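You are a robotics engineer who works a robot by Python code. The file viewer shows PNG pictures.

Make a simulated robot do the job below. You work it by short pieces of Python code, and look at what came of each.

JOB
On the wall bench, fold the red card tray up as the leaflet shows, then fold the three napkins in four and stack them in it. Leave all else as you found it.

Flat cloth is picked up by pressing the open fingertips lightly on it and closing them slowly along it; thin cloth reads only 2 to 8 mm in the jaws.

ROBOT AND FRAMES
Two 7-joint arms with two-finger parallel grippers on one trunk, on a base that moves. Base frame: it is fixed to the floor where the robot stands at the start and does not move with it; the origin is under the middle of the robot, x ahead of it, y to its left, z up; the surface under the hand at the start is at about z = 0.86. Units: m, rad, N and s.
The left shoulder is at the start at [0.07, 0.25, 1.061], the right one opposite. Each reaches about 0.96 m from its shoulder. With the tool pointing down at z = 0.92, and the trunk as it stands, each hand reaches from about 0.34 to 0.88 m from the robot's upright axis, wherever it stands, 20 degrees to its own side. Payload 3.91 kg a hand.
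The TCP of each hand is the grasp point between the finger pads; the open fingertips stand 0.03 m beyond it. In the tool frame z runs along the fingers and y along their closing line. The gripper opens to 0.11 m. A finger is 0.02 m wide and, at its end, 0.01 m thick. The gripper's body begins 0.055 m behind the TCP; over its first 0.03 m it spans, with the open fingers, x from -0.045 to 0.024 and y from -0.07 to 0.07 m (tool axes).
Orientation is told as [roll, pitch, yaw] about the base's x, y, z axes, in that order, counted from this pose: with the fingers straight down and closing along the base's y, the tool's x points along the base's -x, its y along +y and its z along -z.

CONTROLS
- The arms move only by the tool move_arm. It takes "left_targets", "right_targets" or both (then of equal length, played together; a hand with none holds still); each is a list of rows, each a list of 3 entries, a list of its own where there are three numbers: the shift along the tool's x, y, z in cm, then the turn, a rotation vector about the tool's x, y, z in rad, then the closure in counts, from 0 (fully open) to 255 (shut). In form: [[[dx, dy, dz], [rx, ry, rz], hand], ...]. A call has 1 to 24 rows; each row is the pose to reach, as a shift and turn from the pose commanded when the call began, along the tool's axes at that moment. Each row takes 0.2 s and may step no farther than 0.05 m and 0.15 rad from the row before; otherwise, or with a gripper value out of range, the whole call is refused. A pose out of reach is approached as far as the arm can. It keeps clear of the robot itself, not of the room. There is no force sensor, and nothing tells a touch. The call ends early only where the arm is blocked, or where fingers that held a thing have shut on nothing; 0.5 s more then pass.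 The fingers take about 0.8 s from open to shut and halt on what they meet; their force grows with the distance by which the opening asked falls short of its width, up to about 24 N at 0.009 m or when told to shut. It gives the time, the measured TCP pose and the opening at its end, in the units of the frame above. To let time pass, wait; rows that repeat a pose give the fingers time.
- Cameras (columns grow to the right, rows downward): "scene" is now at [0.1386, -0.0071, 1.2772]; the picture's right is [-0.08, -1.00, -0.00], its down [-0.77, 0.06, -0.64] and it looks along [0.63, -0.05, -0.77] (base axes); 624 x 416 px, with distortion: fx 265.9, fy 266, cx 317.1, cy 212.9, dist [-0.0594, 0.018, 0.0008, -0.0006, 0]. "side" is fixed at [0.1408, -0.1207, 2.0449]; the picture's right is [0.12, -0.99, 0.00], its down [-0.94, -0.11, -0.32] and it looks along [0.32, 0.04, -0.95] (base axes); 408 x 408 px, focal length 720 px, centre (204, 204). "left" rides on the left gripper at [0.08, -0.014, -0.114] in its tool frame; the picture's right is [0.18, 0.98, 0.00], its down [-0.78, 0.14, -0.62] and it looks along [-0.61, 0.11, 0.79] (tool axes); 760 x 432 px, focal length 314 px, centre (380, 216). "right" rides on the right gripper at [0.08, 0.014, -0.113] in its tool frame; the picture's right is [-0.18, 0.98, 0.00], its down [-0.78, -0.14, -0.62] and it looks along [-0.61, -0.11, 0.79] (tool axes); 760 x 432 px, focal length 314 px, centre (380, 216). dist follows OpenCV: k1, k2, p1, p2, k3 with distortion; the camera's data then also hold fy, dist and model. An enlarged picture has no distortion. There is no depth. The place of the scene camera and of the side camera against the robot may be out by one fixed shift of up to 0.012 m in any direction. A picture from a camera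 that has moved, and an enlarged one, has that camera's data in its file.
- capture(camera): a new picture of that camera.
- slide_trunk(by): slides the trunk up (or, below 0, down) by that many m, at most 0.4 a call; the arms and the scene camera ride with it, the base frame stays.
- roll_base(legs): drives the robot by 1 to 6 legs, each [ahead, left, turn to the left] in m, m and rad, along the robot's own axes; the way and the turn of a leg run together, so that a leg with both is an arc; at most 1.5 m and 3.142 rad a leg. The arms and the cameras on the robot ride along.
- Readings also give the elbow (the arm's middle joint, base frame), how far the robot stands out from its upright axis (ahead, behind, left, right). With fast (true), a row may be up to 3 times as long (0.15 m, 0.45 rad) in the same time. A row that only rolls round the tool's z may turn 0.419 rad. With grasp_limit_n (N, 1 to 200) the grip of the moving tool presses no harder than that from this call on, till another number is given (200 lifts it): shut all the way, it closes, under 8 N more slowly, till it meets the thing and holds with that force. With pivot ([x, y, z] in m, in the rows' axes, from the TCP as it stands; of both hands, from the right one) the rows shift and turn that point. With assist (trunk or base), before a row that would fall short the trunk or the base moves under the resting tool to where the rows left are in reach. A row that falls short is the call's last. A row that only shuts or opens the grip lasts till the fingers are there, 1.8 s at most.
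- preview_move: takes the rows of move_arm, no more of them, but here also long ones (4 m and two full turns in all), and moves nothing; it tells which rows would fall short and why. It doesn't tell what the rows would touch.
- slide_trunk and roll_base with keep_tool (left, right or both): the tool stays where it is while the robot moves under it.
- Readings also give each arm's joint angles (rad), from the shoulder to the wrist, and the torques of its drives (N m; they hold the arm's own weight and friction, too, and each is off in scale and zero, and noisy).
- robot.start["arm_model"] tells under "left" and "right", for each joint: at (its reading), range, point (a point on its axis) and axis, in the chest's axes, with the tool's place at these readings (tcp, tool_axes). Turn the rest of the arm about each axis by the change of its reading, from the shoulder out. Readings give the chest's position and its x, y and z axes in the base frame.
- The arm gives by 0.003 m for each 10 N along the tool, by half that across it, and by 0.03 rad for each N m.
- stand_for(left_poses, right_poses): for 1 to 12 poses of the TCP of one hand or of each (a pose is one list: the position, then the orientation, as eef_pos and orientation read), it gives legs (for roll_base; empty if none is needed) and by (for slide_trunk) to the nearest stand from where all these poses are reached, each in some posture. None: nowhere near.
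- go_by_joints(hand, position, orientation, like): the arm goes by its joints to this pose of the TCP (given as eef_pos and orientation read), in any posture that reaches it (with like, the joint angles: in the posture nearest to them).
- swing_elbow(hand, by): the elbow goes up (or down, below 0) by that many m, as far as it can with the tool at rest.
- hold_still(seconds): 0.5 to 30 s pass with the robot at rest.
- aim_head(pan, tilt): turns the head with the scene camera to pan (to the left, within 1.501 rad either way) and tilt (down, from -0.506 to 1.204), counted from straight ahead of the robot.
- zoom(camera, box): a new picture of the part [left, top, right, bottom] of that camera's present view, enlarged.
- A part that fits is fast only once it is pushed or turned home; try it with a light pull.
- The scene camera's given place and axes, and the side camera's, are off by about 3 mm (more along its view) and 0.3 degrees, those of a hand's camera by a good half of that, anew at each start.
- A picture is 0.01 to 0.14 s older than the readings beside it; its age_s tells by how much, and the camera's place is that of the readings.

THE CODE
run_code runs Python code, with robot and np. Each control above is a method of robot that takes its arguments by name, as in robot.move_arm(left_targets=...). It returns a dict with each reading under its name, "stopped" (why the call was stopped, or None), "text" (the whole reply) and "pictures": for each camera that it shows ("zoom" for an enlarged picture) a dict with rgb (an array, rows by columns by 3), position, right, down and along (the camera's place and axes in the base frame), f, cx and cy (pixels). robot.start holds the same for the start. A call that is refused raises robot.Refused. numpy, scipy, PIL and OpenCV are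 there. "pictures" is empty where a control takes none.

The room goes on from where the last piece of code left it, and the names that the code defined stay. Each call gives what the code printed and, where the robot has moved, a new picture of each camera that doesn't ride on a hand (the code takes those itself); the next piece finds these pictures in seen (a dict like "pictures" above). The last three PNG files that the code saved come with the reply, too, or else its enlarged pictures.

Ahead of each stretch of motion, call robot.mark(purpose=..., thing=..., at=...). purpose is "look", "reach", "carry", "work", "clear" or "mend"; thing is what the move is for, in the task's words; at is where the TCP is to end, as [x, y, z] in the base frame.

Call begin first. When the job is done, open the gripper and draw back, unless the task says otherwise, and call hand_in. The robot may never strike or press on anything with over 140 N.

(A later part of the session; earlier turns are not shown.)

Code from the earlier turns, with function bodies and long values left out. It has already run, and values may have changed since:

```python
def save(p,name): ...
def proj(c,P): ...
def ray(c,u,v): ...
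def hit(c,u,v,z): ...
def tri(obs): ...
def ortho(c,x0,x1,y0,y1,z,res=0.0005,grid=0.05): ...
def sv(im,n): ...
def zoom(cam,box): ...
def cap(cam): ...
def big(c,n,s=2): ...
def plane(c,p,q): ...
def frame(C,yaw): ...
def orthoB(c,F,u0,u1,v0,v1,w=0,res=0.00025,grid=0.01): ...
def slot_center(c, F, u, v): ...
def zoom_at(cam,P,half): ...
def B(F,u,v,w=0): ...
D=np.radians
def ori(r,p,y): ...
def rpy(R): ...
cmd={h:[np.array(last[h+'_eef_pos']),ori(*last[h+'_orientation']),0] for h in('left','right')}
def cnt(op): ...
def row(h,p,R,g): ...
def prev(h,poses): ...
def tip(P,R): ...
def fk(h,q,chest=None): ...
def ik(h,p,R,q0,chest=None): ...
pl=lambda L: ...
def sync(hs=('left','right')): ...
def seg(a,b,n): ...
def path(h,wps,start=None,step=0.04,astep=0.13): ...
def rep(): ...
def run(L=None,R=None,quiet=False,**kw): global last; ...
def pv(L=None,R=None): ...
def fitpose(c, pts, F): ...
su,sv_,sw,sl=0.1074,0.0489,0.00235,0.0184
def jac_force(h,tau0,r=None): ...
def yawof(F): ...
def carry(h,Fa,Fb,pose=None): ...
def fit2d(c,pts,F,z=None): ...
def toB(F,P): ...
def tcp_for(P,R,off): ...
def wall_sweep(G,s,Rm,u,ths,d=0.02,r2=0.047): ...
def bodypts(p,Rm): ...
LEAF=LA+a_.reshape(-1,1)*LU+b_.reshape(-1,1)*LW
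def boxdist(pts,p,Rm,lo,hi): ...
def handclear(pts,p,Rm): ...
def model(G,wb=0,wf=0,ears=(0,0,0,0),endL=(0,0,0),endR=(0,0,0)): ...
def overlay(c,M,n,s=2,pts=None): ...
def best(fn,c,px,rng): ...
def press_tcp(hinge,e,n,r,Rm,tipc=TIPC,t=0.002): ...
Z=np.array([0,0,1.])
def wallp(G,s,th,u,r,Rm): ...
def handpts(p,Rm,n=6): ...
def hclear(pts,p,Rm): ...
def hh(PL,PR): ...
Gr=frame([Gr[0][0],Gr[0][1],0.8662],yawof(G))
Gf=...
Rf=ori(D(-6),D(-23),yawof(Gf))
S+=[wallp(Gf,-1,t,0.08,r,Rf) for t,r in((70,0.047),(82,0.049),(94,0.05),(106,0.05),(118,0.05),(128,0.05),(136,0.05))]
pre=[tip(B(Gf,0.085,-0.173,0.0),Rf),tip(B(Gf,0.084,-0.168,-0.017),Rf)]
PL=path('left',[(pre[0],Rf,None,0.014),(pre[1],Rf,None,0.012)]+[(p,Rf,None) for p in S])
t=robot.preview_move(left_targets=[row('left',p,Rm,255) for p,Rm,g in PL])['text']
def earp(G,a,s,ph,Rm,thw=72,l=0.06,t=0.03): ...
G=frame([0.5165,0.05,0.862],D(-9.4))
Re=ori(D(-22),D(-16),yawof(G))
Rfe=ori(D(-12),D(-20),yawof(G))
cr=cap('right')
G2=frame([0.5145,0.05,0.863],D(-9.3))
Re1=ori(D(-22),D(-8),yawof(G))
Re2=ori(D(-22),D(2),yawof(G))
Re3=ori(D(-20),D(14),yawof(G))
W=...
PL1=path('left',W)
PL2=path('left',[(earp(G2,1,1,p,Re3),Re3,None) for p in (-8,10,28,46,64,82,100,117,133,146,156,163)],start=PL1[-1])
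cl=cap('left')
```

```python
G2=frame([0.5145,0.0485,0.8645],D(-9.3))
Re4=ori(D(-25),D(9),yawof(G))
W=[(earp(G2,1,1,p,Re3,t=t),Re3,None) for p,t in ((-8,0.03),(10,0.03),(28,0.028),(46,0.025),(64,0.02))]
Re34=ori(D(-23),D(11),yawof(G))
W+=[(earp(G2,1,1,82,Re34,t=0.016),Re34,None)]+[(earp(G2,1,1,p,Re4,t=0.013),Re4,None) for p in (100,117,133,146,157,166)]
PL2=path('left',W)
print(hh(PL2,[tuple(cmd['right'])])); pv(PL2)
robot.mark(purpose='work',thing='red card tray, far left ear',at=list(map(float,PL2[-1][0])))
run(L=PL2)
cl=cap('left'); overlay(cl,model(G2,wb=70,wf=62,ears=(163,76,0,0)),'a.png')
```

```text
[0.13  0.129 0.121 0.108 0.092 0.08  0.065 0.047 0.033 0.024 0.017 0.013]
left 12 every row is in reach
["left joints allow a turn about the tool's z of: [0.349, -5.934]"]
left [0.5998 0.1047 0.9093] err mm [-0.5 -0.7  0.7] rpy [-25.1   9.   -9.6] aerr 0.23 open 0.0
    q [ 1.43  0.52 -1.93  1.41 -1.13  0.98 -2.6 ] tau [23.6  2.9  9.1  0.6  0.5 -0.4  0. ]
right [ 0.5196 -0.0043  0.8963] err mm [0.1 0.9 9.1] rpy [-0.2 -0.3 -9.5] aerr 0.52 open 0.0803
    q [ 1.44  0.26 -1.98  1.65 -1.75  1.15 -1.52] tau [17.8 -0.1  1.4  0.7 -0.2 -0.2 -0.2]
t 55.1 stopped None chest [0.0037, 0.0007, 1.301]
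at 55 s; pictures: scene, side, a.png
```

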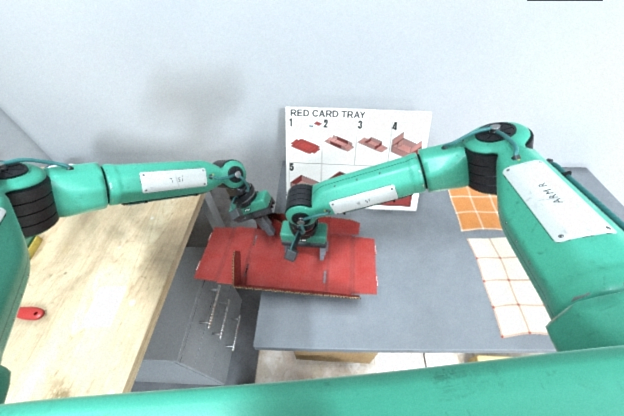

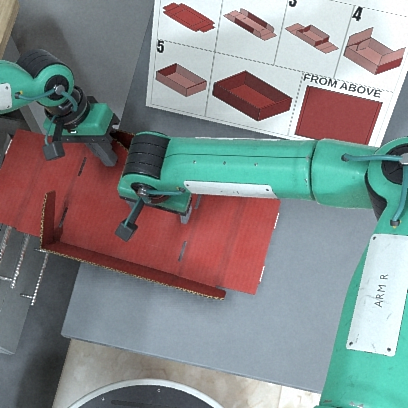

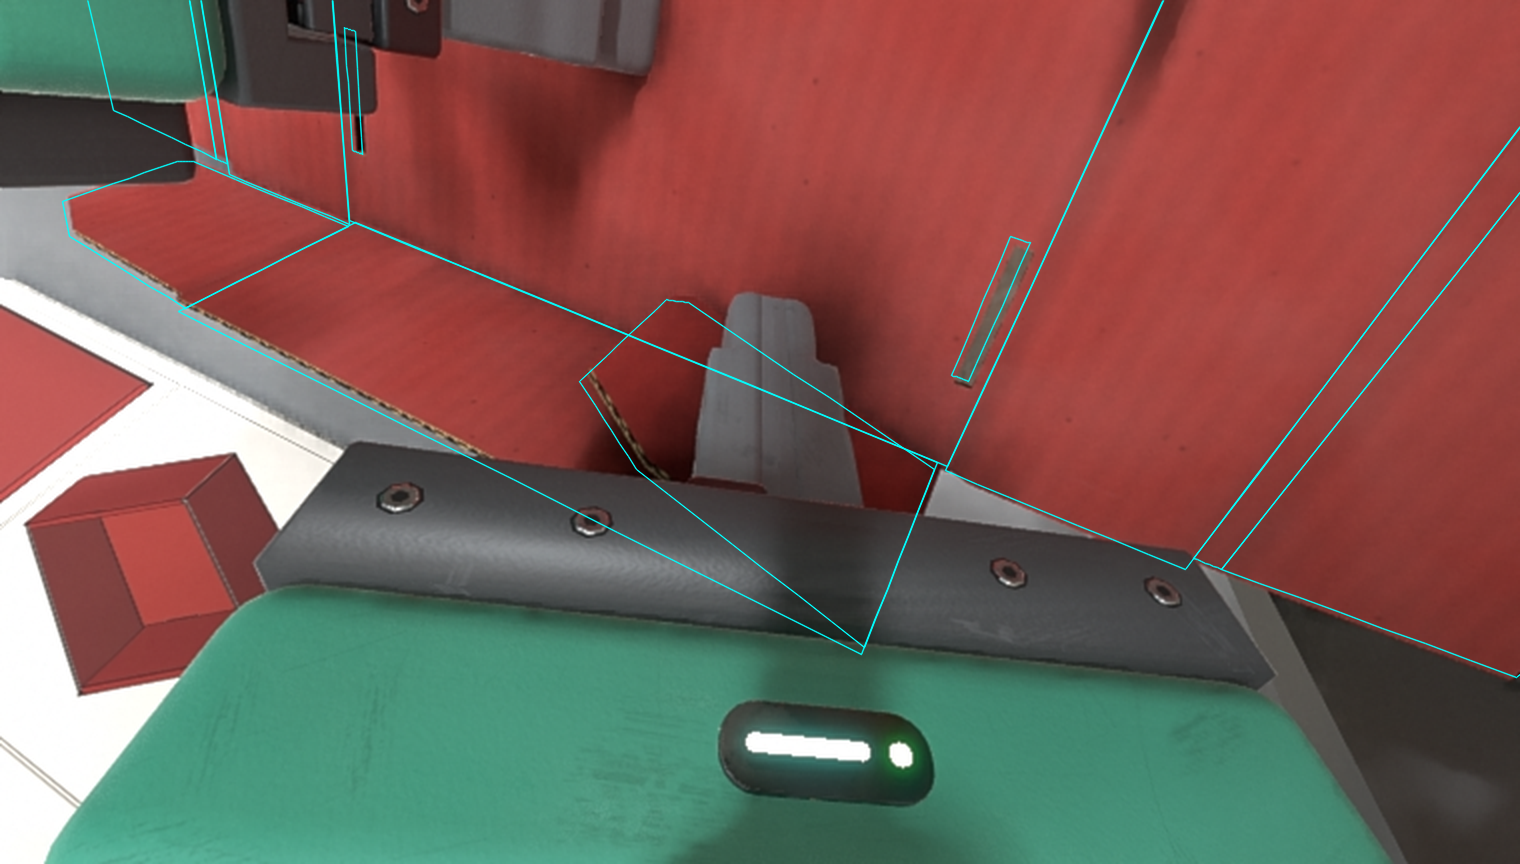

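```python
G=frame([0.5155,0.049,0.8635],D(-9.3)); yw=yawof(G)
Rl0=ori(D(-18),D(5),yw); Rv=ori(D(0.5),0,yw); Rl1=ori(D(-9),D(2),yw)
W=[(earp(G2,1,1,p,Re4,t=t,l=l),Re4,None) for p,t,l in ((148,0.013,0.062),(128,0.013,0.068),(110,0.014,0.076))]
W+=[(earp(G2,1,1,94,Rl0,t=0.014,l=0.085),Rl0,None),(tip(B(G,0.112,-0.006,0.036),Rl0),Rl0,None)]
PL1=path('left',W)
Rr1=ori(D(10),D(-8),yw); Rr2=ori(D(14),D(-24),yw)
PR=[tuple(cmd['right'])]*4+path('right',[(tip(B(Gr,-0.05,0.006,0.02),Rv),Rv,None,0.03),(tip(B(Gr,-0.085,-0.04,0.08),Rr1),Rr1,150,0.04),(tip(B(Gr,-0.095,-0.145,0.08),Rr2),Rr2,255,0.04),(tip(B(Gr,-0.095,-0.145,0.045),Rr2),Rr2,255,0.02)])
PL=PL1+[PL1[-1]]*(6-len(PL1))+path('left',[(tip(B(G,0.075,-0.003,0.028),Rl1),Rl1,200,0.02),(tip(B(G,0.052,0,0.02),Rv),Rv,cnt(0.076),0.01),(tip(B(G,0.052,0,0.008),Rv),Rv,cnt(0.076),0.006),(tip(B(G,0.052,0,-0.004),Rv),Rv,cnt(0.076),0.004)],start=PL1[-1])
print(len(PL1),len(PL),len(PR),hh(PL,PR)); pv(PL,PR)
```

```text
6 17 13 [0.021 0.033 0.049 0.053 0.06  0.074 0.076 0.082 0.076 0.094 0.09  0.074
 0.074 0.074 0.074 0.074 0.074]
left 17 every row is in reach
right 13 every row is in reach
at 55 s; pictures: scene, side
```

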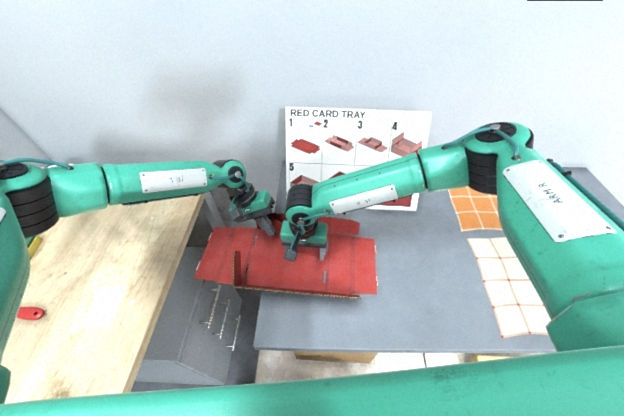

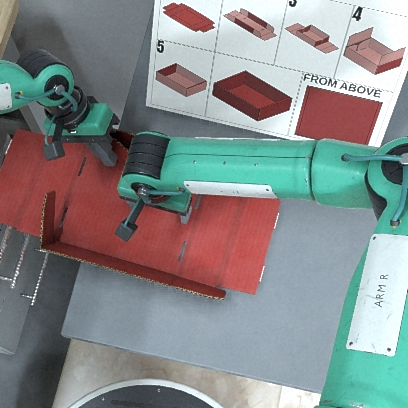

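```python
robot.mark(purpose='reach',thing='red card tray',at=list(map(float,PL[-1][0])))
run(L=PL,R=PR)
cl=cap('left'); overlay(cl,model(G,wb=72,wf=62,ears=(80,76,0,0)),'a.png'); cr=cap('right'); overlay(cr,model(Gr,wb=72,wf=62,ears=(80,76,0,0)),'b.png')
overlay(zoom('scene',[185,190,395,330]),model(frame([0.522,0.047,0.862],D(-9.3)),wb=72,wf=62,ears=(80,76,0,0)),'c.png',2)
```

```text
["left joints allow a turn about the tool's z of: [1.047, -5.061]", "right joints allow a turn about the tool's z of: [4.363, -2.793]"]
left [0.5244 0.0999 0.8952] err mm [ 0.5 -0.2  5.7] rpy [ 0.3 -0.1 -9.2] aerr 0.23 open 0.0759
    q [ 1.61  0.4  -2.2   1.76 -1.68  0.96 -1.92] tau [16.2  1.2  3.9 -0.3  0.  -0.5  0. ]
right [ 0.3455 -0.0324  0.9375] err mm [-0.7 -0.1 -0.3] rpy [ 14.1 -24.2  -9.1] aerr 0.34 open 0.0
    q [ 1.38  0.35 -2.13  2.37 -2.64  1.42 -0.77] tau [23.3 -0.8  5.6  5.5 -0.4  0.1 -0. ]
t 59.4 stopped None chest [0.0035, 0.0003, 1.2996]
at 59 s; pictures: scene, side, a.png, b.png, c.png
```

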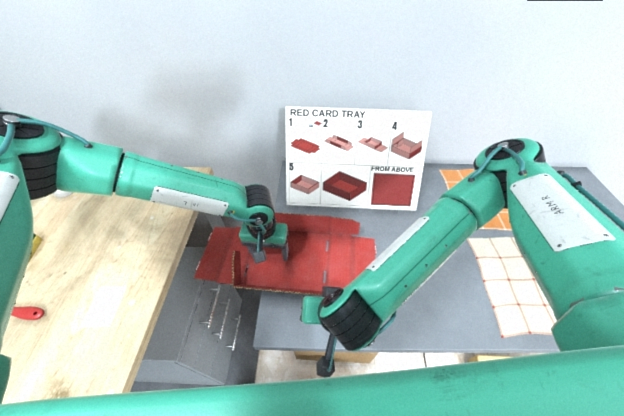

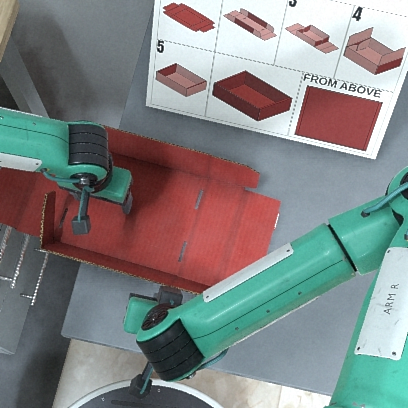

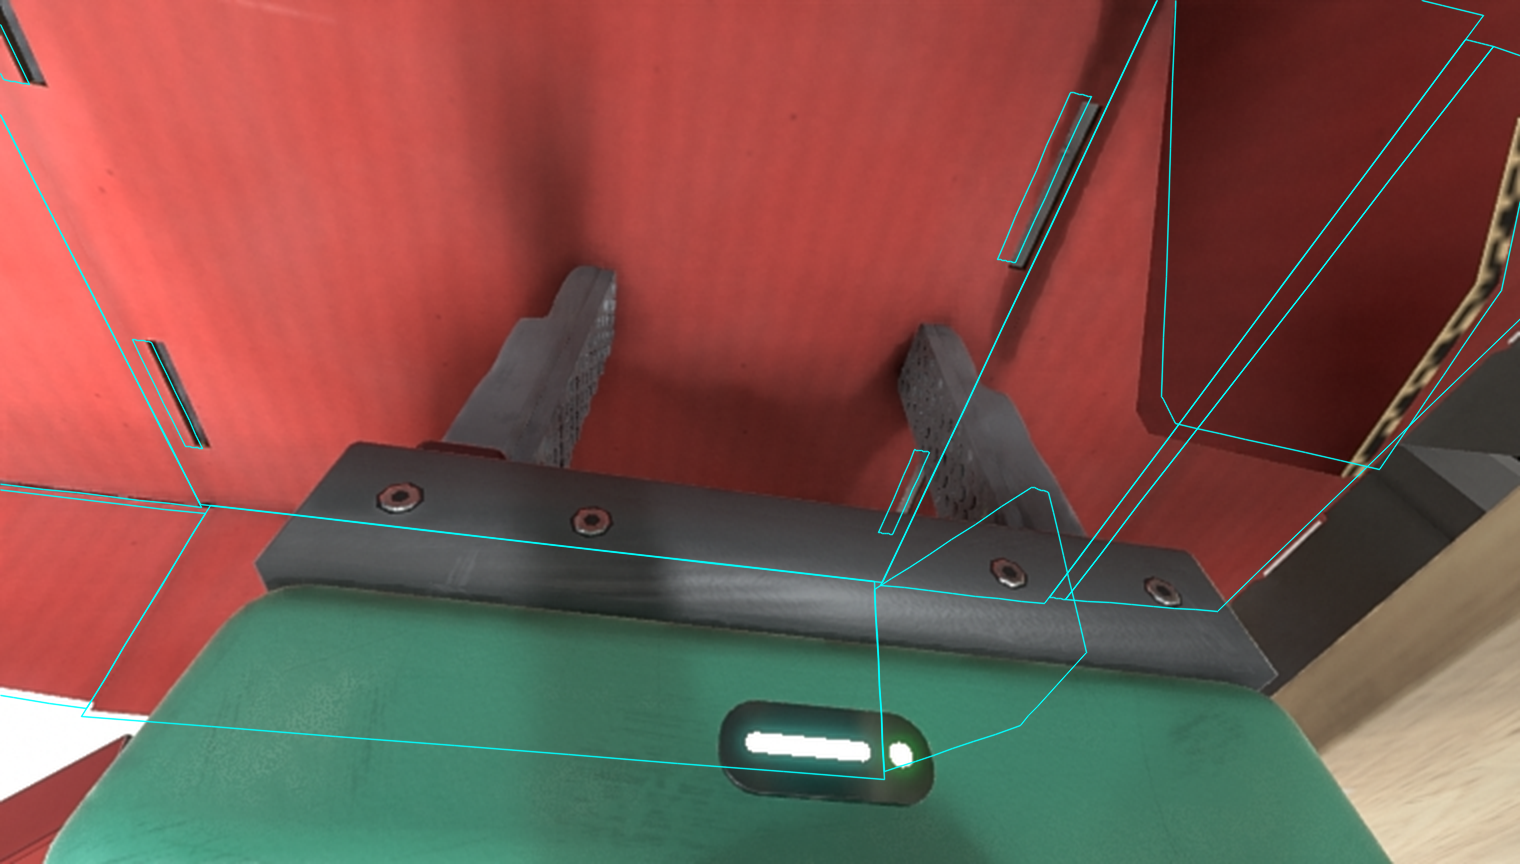

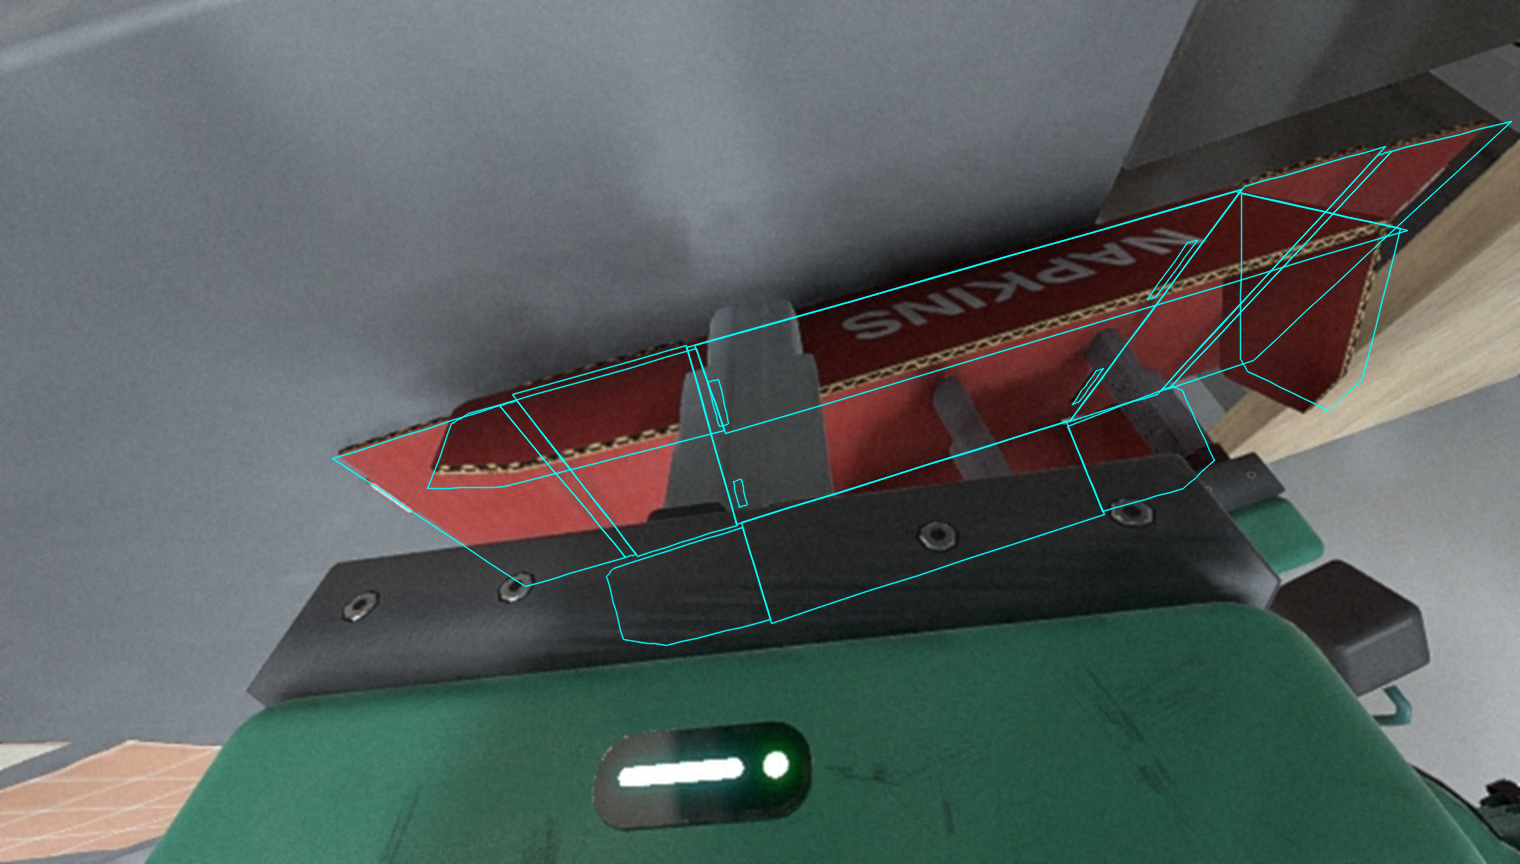

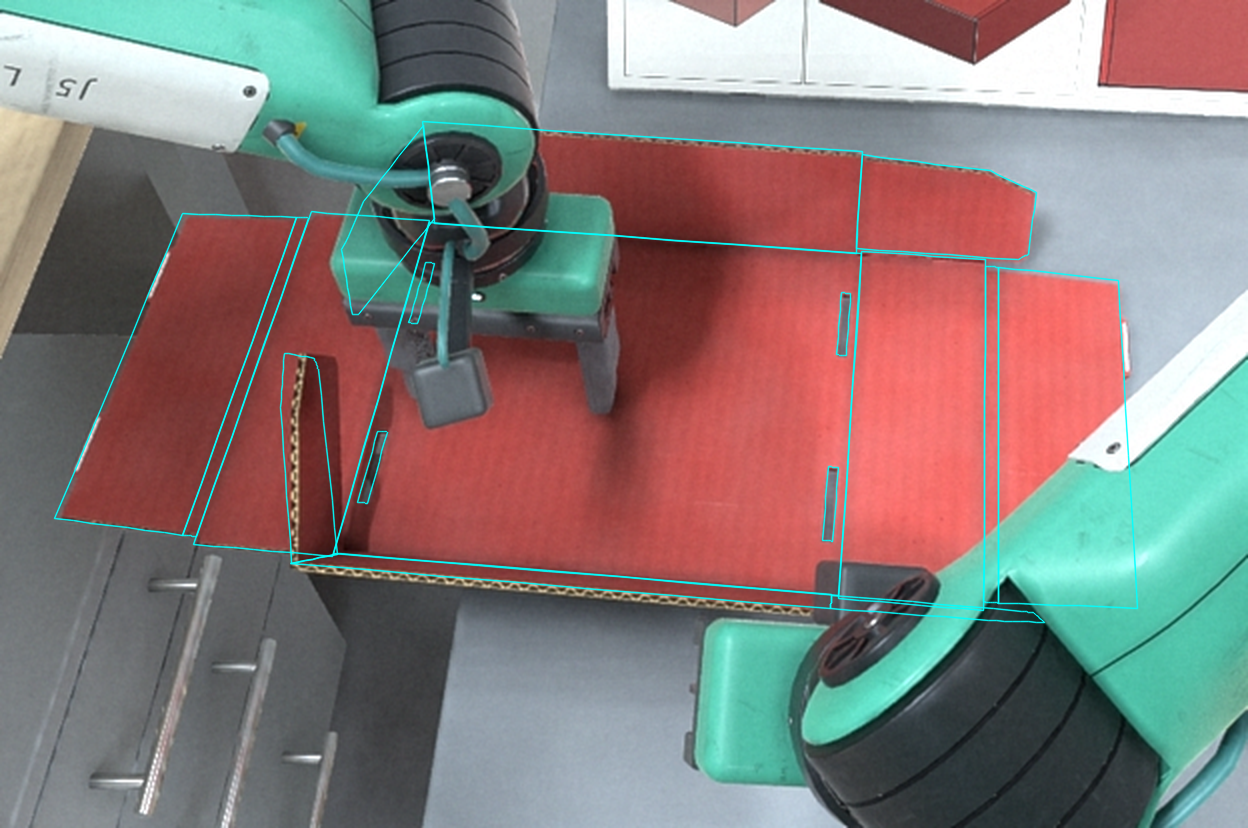

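```python
Grn=fit2d(cr,[(-0.2455,-0.087,0,340/2,452/2),(0.2455,-0.087,0,1484/2,128/2),(-0.178,-0.094,0,512/2,391/2),(-0.247,-0.0635,0,372/2,484/2),(-0.247,-0.0345,0,410/2,511/2),(0.178,-0.094,0,1372/2,152/2)],Gr)
Grn=frame([Grn[0][0],Grn[0][1],max(Grn[0][2],0.8615)],yw)
Rw=ori(D(10),D(-22),yw); Rq=ori(D(20),D(-16),yw); Rq2=ori(D(25),D(-9),yw)
W=[(wallp(Grn,-1,t,-0.09,0.05,Rw),Rw,None) for t in (62,80,98,114,128,137,141,141,122,98)]+[(wallp(Grn,-1,66,-0.11,0.044,Rq),Rq,None)]
W+=[(earp(Grn,-1,-1,-10,Rq),Rq,None,0.035)]
PR1=path('right',W)
PL=path('left',[(cmd['left'][0]-[0,0,0.003],None,None)])
print(hh(PL,PR1)); pv(None,PR1)
robot.mark(purpose='work',thing='red card tray, near long wall',at=list(map(float,PR1[-1][0])))
run(L=PL,R=PR1)
cr=cap('right'); overlay(cr,model(Grn,wb=72,wf=72,ears=(80,76,0,0)),'b.png')
overlay(zoom('scene',[185,190,395,330]),model(frame([0.522,0.047,0.862],D(-9.3)),wb=72,wf=72,ears=(80,76,0,0)),'c.png',2)
```

```text
fit [0.5215 0.0421 0.8626] -9.45 res [-1.5  0.9  2.7  0.5  0.8  0.4 -0.  -1.2  1.  -1.1 -2.7  0.4]
[0.058 0.056 0.053 0.044 0.039 0.034 0.032 0.032 0.041 0.053 0.074 0.095
 0.117 0.139]
right 14 every row is in reach
["left joints allow a turn about the tool's z of: [1.047, -5.061]", "right joints allow a turn about the tool's z of: [5.411, -2.443]"]
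left [0.5269 0.0985 0.8952] err mm [ 3.  -1.6  8.7] rpy [ 0.3 -0.5 -8.6] aerr 0.9 open 0.0759
    q [ 1.6   0.4  -2.2   1.76 -1.68  0.96 -1.91] tau [11.5  0.   1.1  1.2  0.7 -0.4 -0.3]
right [ 0.3631 -0.111   0.9133] err mm [-0.8 -0.7  0.1] rpy [ 19.8 -16.1  -8.9] aerr 0.37 open 0.0
    q [ 1.35  0.73 -2.15  2.38 -2.69  1.04 -1.03] tau [20.2  0.8  5.   6.2 -0.3 -0.1  0. ]
t 62.8 stopped None chest [0.0036, -0.0003, 1.3002]
at 63 s; pictures: scene, side, b.png, c.png
```

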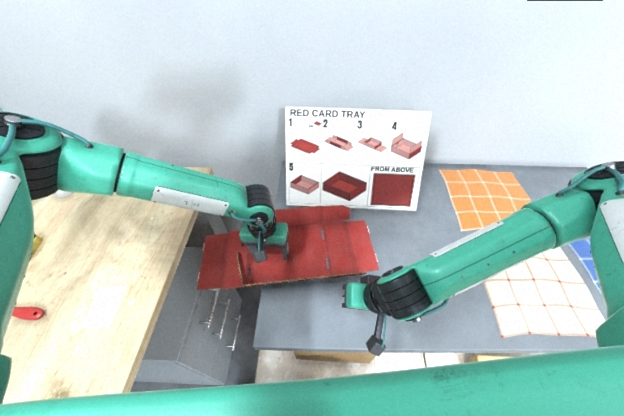

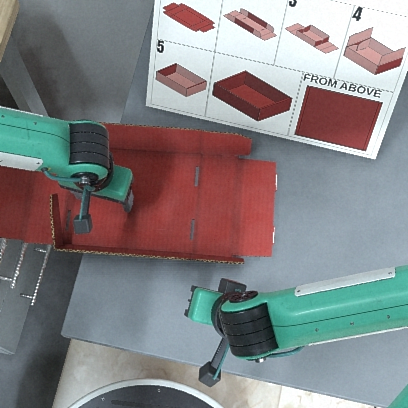

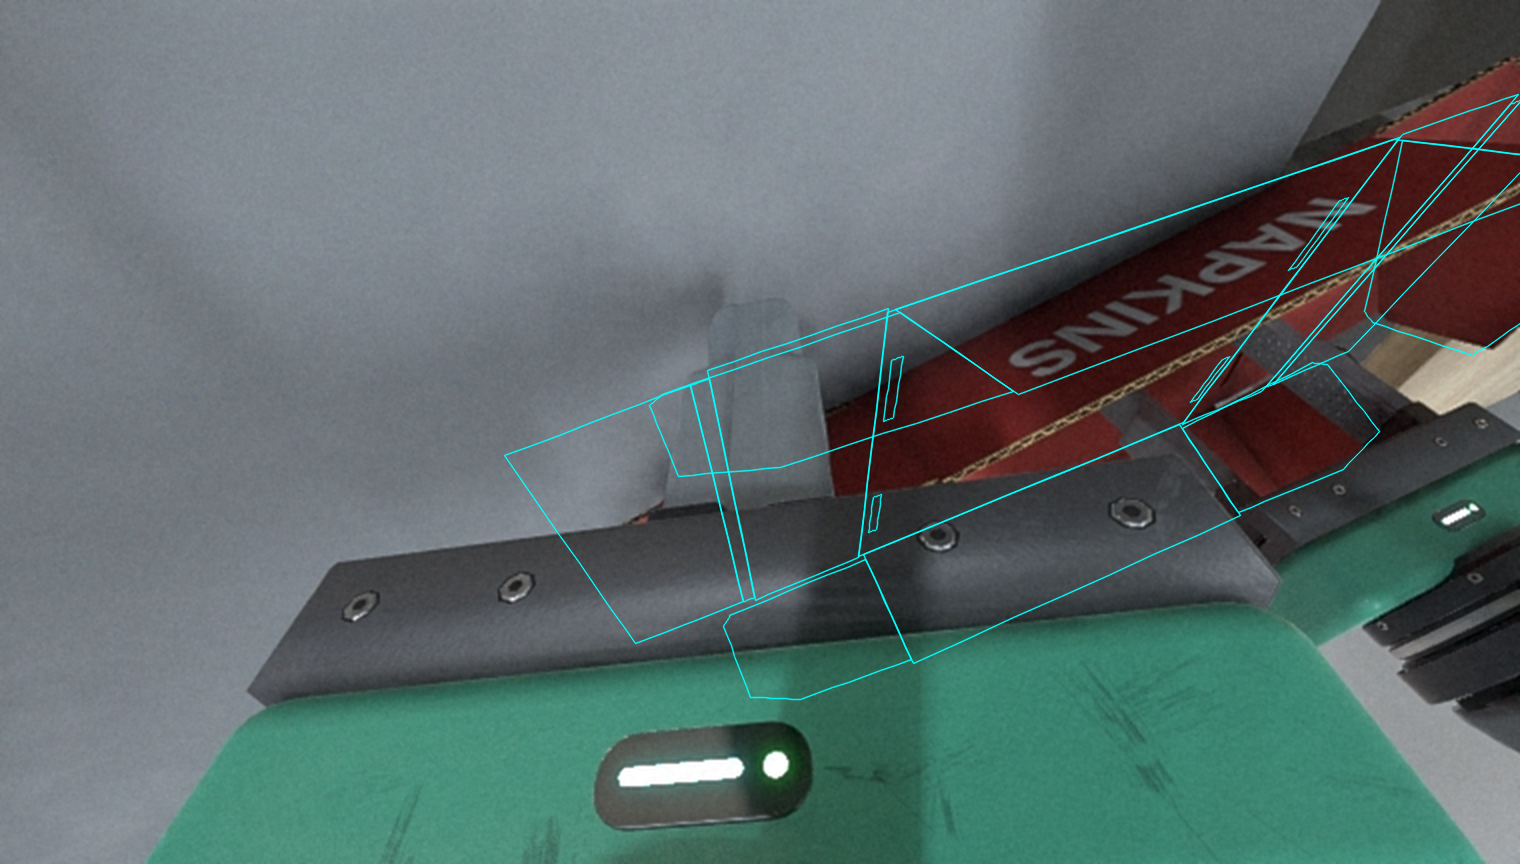

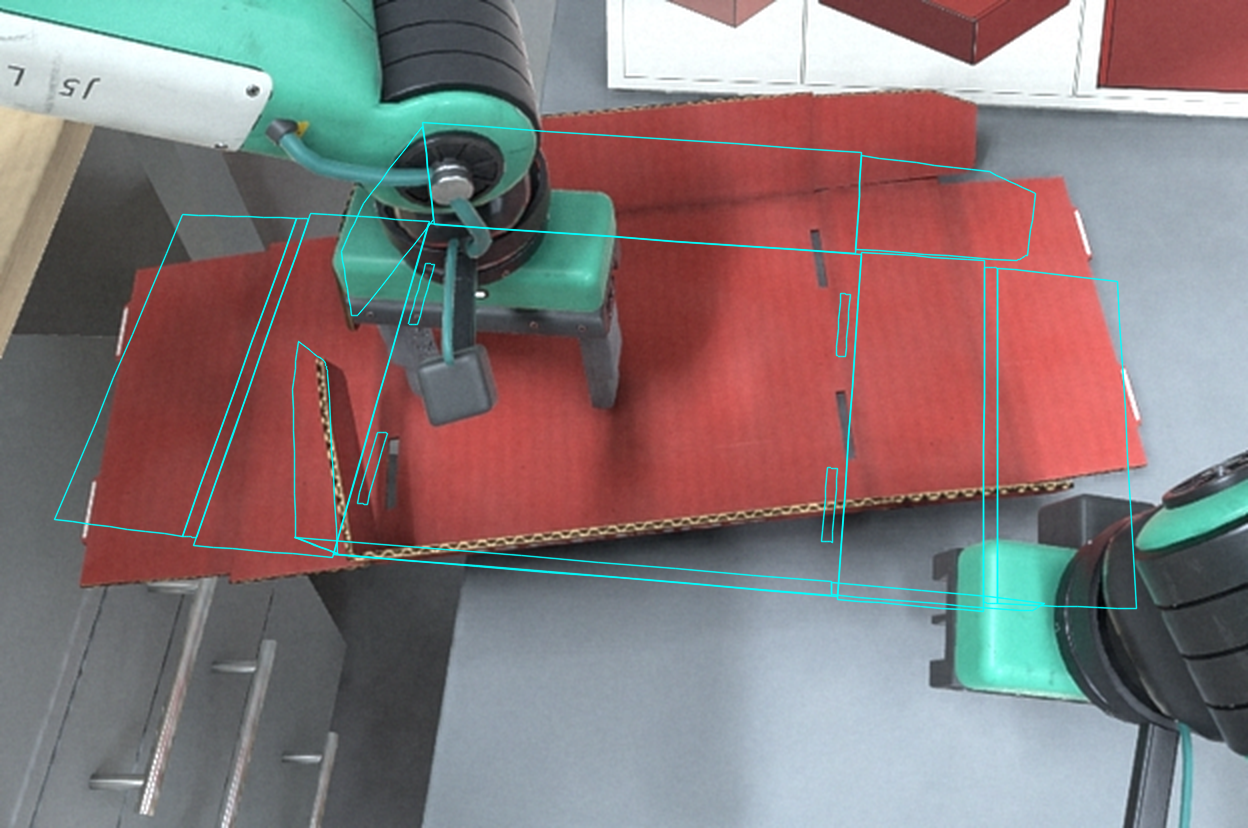

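```python
zc=zoom('scene',[185,190,395,330])
Fa=frame([0.54,0.047,0.862],D(2.5))
Gs=fit2d(zc,[(-su,sv_+sl,0,815/2,230/2),(-su,sv_-sl,0,823/2,286/2),(-su,-sv_+sl,0,841/2,392/2),(-su,-sv_-sl,0,850/2,458/2),(su,-sv_+sl,0,395/2,438/2),(su,-sv_-sl,0,390/2,508/2),(0.2455,-0.087,0,81/2,585/2),(-0.2455,0.087,0,1063/2,178/2),(-0.2455,-0.087,0,1145/2,465/2)],Fa,z=0.862)
print('near',best(lambda a:model(Gs,wf=a)['near'][1],zc,np.array([350,553])/2,np.arange(30,140,1)),'far',best(lambda a:model(Gs,wb=a)['far'][2],zc,np.array([812,96])/2,np.arange(30,140,1)))
cl=cap('left'); overlay(cl,model(frame(Gs[0]+[-0.006,0.005,0.003],yawof(Gs)),wb=72,wf=66,ears=(80,78,0,0)),'a.png')
Grn=frame(Gs[0]+[-0.0005,-0.005,0.0006],yawof(Gs))
overlay(cr,model(Grn,wb=72,wf=66,ears=(80,78,0,0)),'b.png')
```

```text
fit [0.5409 0.0462 0.862 ] 2.45 res [ 0.  -0.7  0.7  0.3  0.1 -0.6  1.2  0.4 -0.9 -0.1 -0.1  0.5 -3.7 -0.6
  0.4 -1.6  2.5  0. ]
near (np.int64(69), np.float64(1.3)) far (np.int64(77), np.float64(1.0))
at 63 s; pictures: a.png, b.png
```

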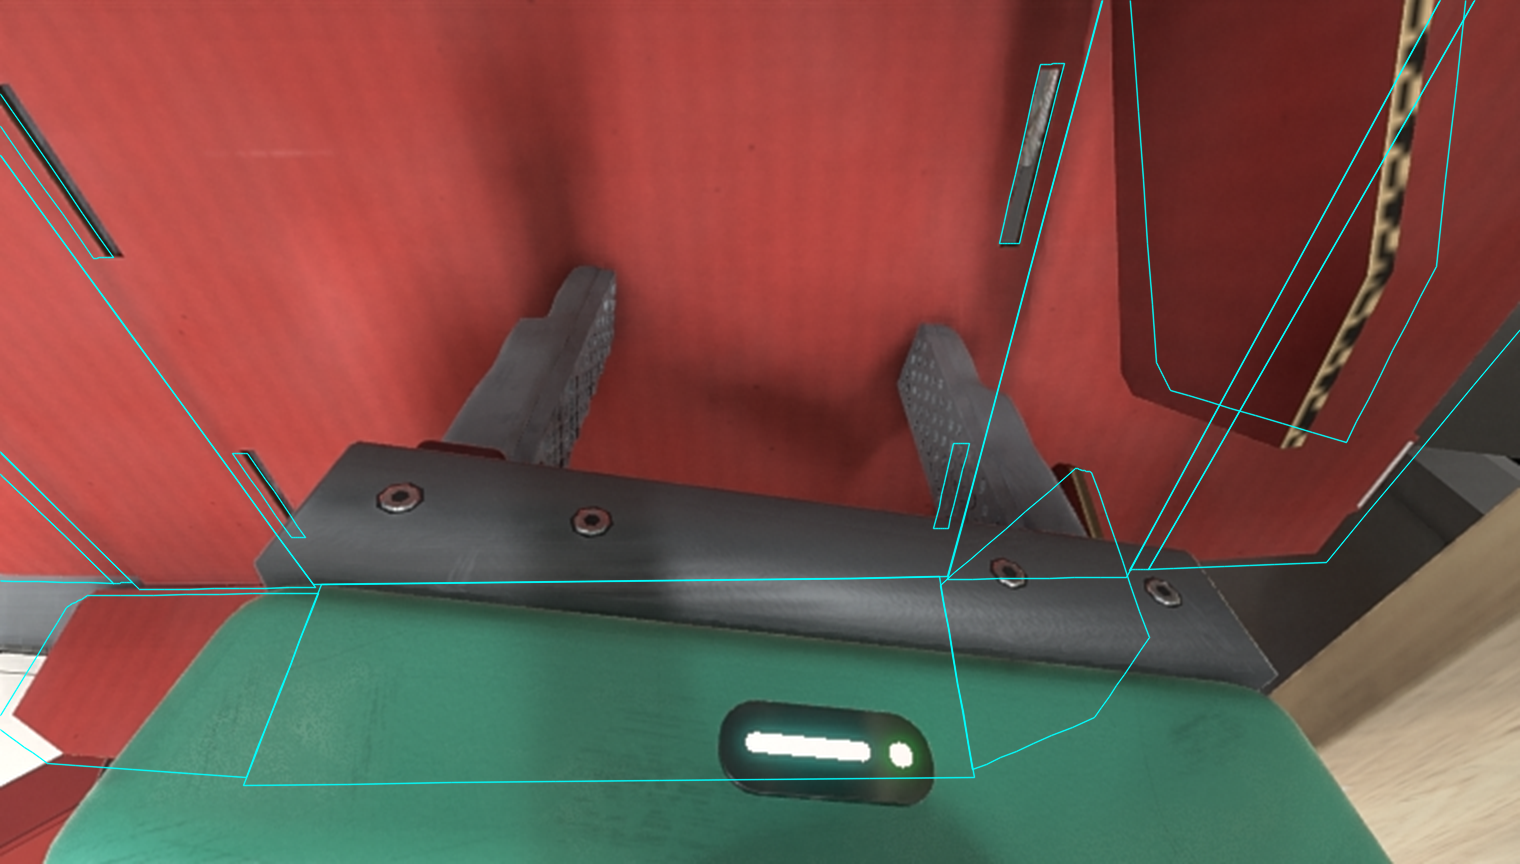

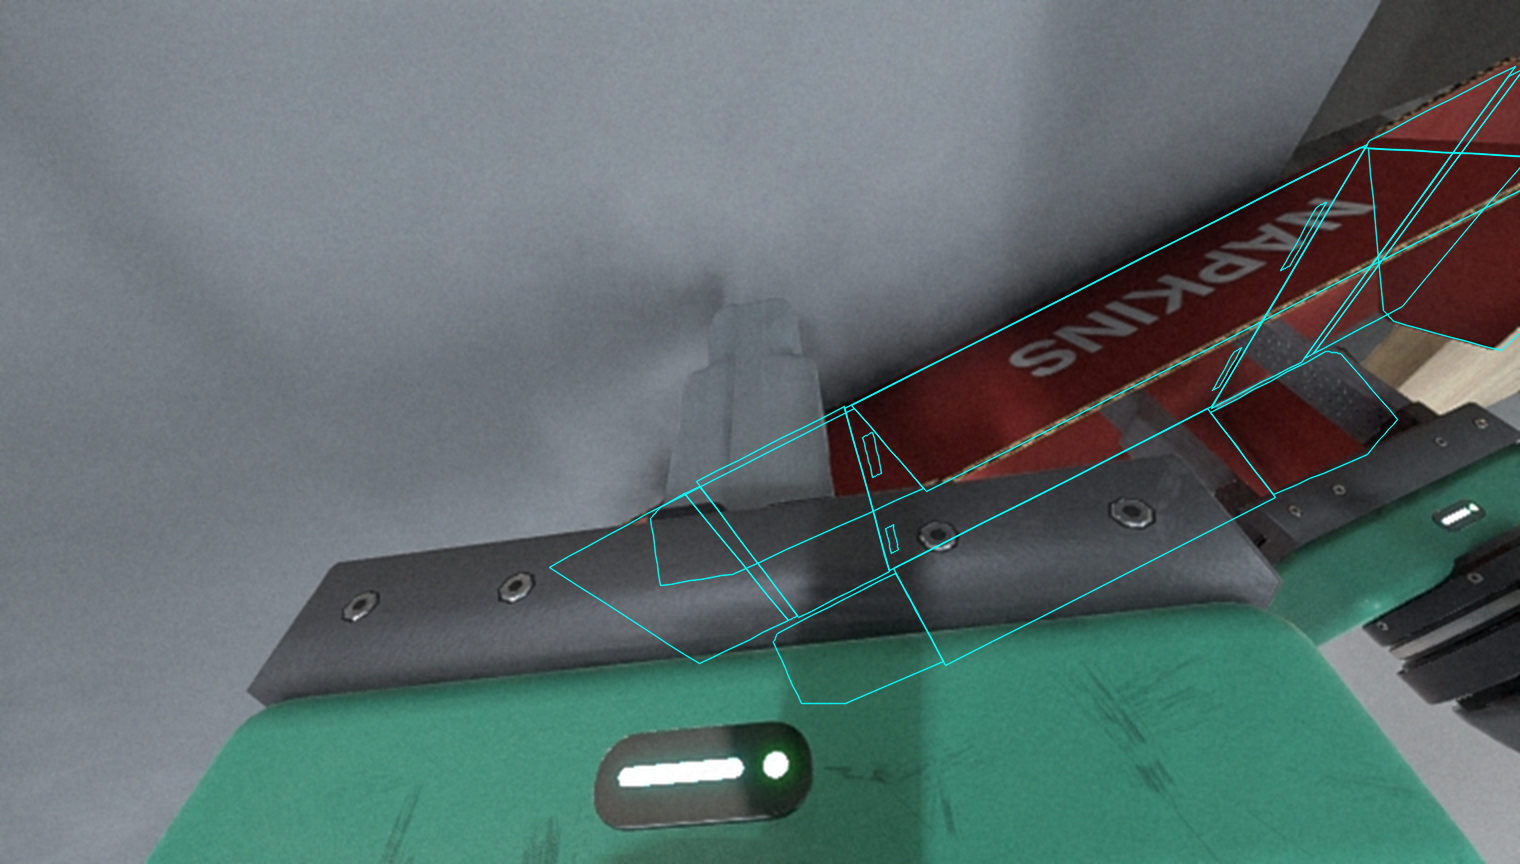

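```python
yw=yawof(Gs); Gn=frame([Grn[0][0],Grn[0][1],0.8635],yw); Gb=frame([0.538,0.0415,0.866],yw)
Rq=ori(D(20),D(-18),yw); Rq1=ori(D(23),D(-15),yw); Rq2=ori(D(25),D(-13),yw)
W=[(earp(Gn,-1,-1,p,Rq,thw=67,t=t),Rq,None) for p,t in ((-8,0.032),(10,0.035),(28,0.035),(46,0.03),(64,0.022))]
W+=[(earp(Gn,-1,-1,82,Rq1,thw=67,t=0.016),Rq1,None)]+[(earp(Gn,-1,-1,p,Rq2,thw=67,t=0.014),Rq2,None) for p in (100,117,133,146,157,166)]
PR1=path('right',W)
Rq3=ori(D(24),D(-6),yw); Rq4=ori(D(20),D(0),yw); Rq5=ori(D(18),D(4),yw)
W=[(earp(Gn,-1,-1,p,Rq2,thw=67,t=t,l=l),Rq2,None) for p,t,l in ((145,0.014,0.062),(122,0.018,0.068))]
W+=[(earp(Gn,-1,-1,100,Rq3,thw=67,t=0.028,l=0.074),Rq3,None),(earp(Gn,-1,-1,80,Rq3,thw=67,t=0.04,l=0.08),Rq3,None),(tip(B(Gb,-0.16,0.04,0.08),Rq4),Rq4,None),(tip(B(Gb,-0.172,0.122,0.078),Rq5),Rq5,None),(tip(B(Gb,-0.172,0.132,0.06),Rq5),Rq5,None)]
PR2=path('right',W,start=PR1[-1])
print(hh([tuple(cmd['left'])],PR1+PR2)); pv(None,PR1+PR2)
print('leaflet',[round(handclear(LEAF,p,Rm),3) for p,Rm,g in PR2[-3:]],round(handclear(LEAF,tip(B(Gb,-0.172,0.128,0.04),Rq5),Rq5),3))
```

```text
[0.137 0.14  0.141 0.133 0.12  0.102 0.087 0.069 0.053 0.041 0.033 0.029
 0.025 0.032 0.044 0.064 0.095 0.098 0.105 0.113 0.118 0.131 0.148 0.15 ]
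right 24 every row is in reach
leaflet [np.float64(0.061), np.float64(0.035), np.float64(0.018)] 0.011
at 63 s; pictures: scene, side
```

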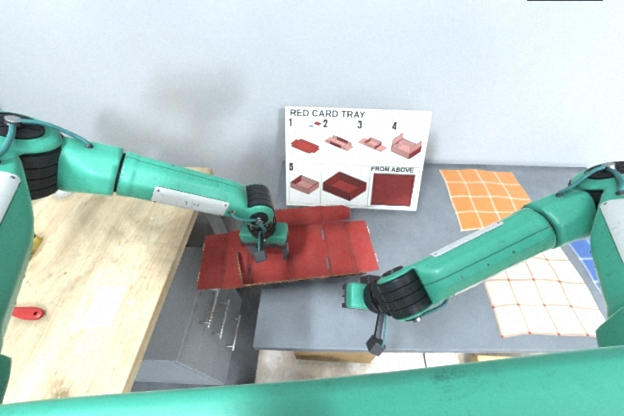

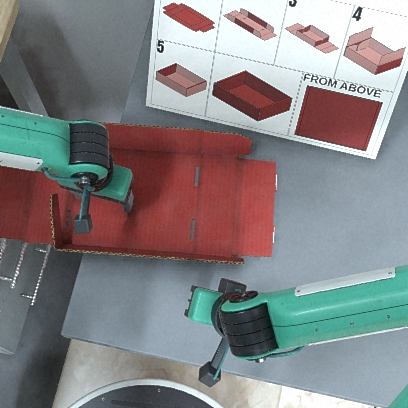

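```python
Rq4=ori(D(12),D(-6),D(-3)); Rq5=ori(D(4),D(-6),D(-6))
W=[(earp(Gn,-1,-1,p,Rq2,thw=67,t=t,l=l),Rq2,None) for p,t,l in ((145,0.014,0.062),(122,0.018,0.068))]
W+=[(earp(Gn,-1,-1,100,Rq3,thw=67,t=0.028,l=0.074),Rq3,None),(earp(Gn,-1,-1,80,Rq3,thw=67,t=0.04,l=0.08),Rq3,None),(tip(B(Gb,-0.16,0.04,0.08),Rq4),Rq4,None),(tip(B(Gb,-0.168,0.122,0.078),Rq5),Rq5,None),(tip(B(Gb,-0.168,0.133,0.06),Rq5),Rq5,None)]
PR2=path('right',W,start=PR1[-1])
print('leaflet',[round(handclear(LEAF,p,Rm),3) for p,Rm,g in PR2[-3:]],round(handclear(LEAF,tip(B(Gb,-0.168,0.13,0.04),Rq5),Rq5),3))
robot.mark(purpose='work',thing='red card tray, near right ear',at=list(map(float,PR1[-1][0])))
run(R=PR1,quiet=True)
cr=cap('right'); overlay(cr,model(Gn,wb=74,wf=66,ears=(80,80,0,163)),'a.png')
robot.mark(purpose='reach',thing='red card tray, far right ear',at=list(map(float,PR2[-1][0])))
run(R=PR2)
cr=cap('right'); overlay(cr,model(Gb,wb=74,wf=66,ears=(80,80,0,80)),'b.png')
overlay(zoom('scene',[185,190,395,330]),model(Gs,wb=74,wf=66,ears=(80,80,0,80)),'c.png',2)
```

```text
leaflet [np.float64(0.093), np.float64(0.073), np.float64(0.054)] 0.047
["right joints allow a turn about the tool's z of: [5.061, -0.873]"]
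left [0.5263 0.0981 0.8952] err mm [ 2.4 -2.   8.7] rpy [ 0.3 -0.4 -8.9] aerr 0.62 open 0.0759
    q [ 1.6   0.4  -2.2   1.76 -1.68  0.96 -1.91] tau [12.2  0.9  1.2  0.2  0.5 -0.3 -0.3]
right [ 0.6738 -0.1217  0.9561] err mm [-0.9  0.7  0.3] rpy [ 4.2 -6.2 -6. ] aerr 0.26 open 0.0
    q [ 1.64  0.4  -2.11  1.42 -1.49  0.96 -2.04] tau [35.4  0.4  6.9 -1.  -0.1 -0.1  0. ]
t 68.6 stopped None chest [0.0046, -0.0004, 1.3007]
at 69 s; pictures: scene, side, a.png, b.png, c.png
```

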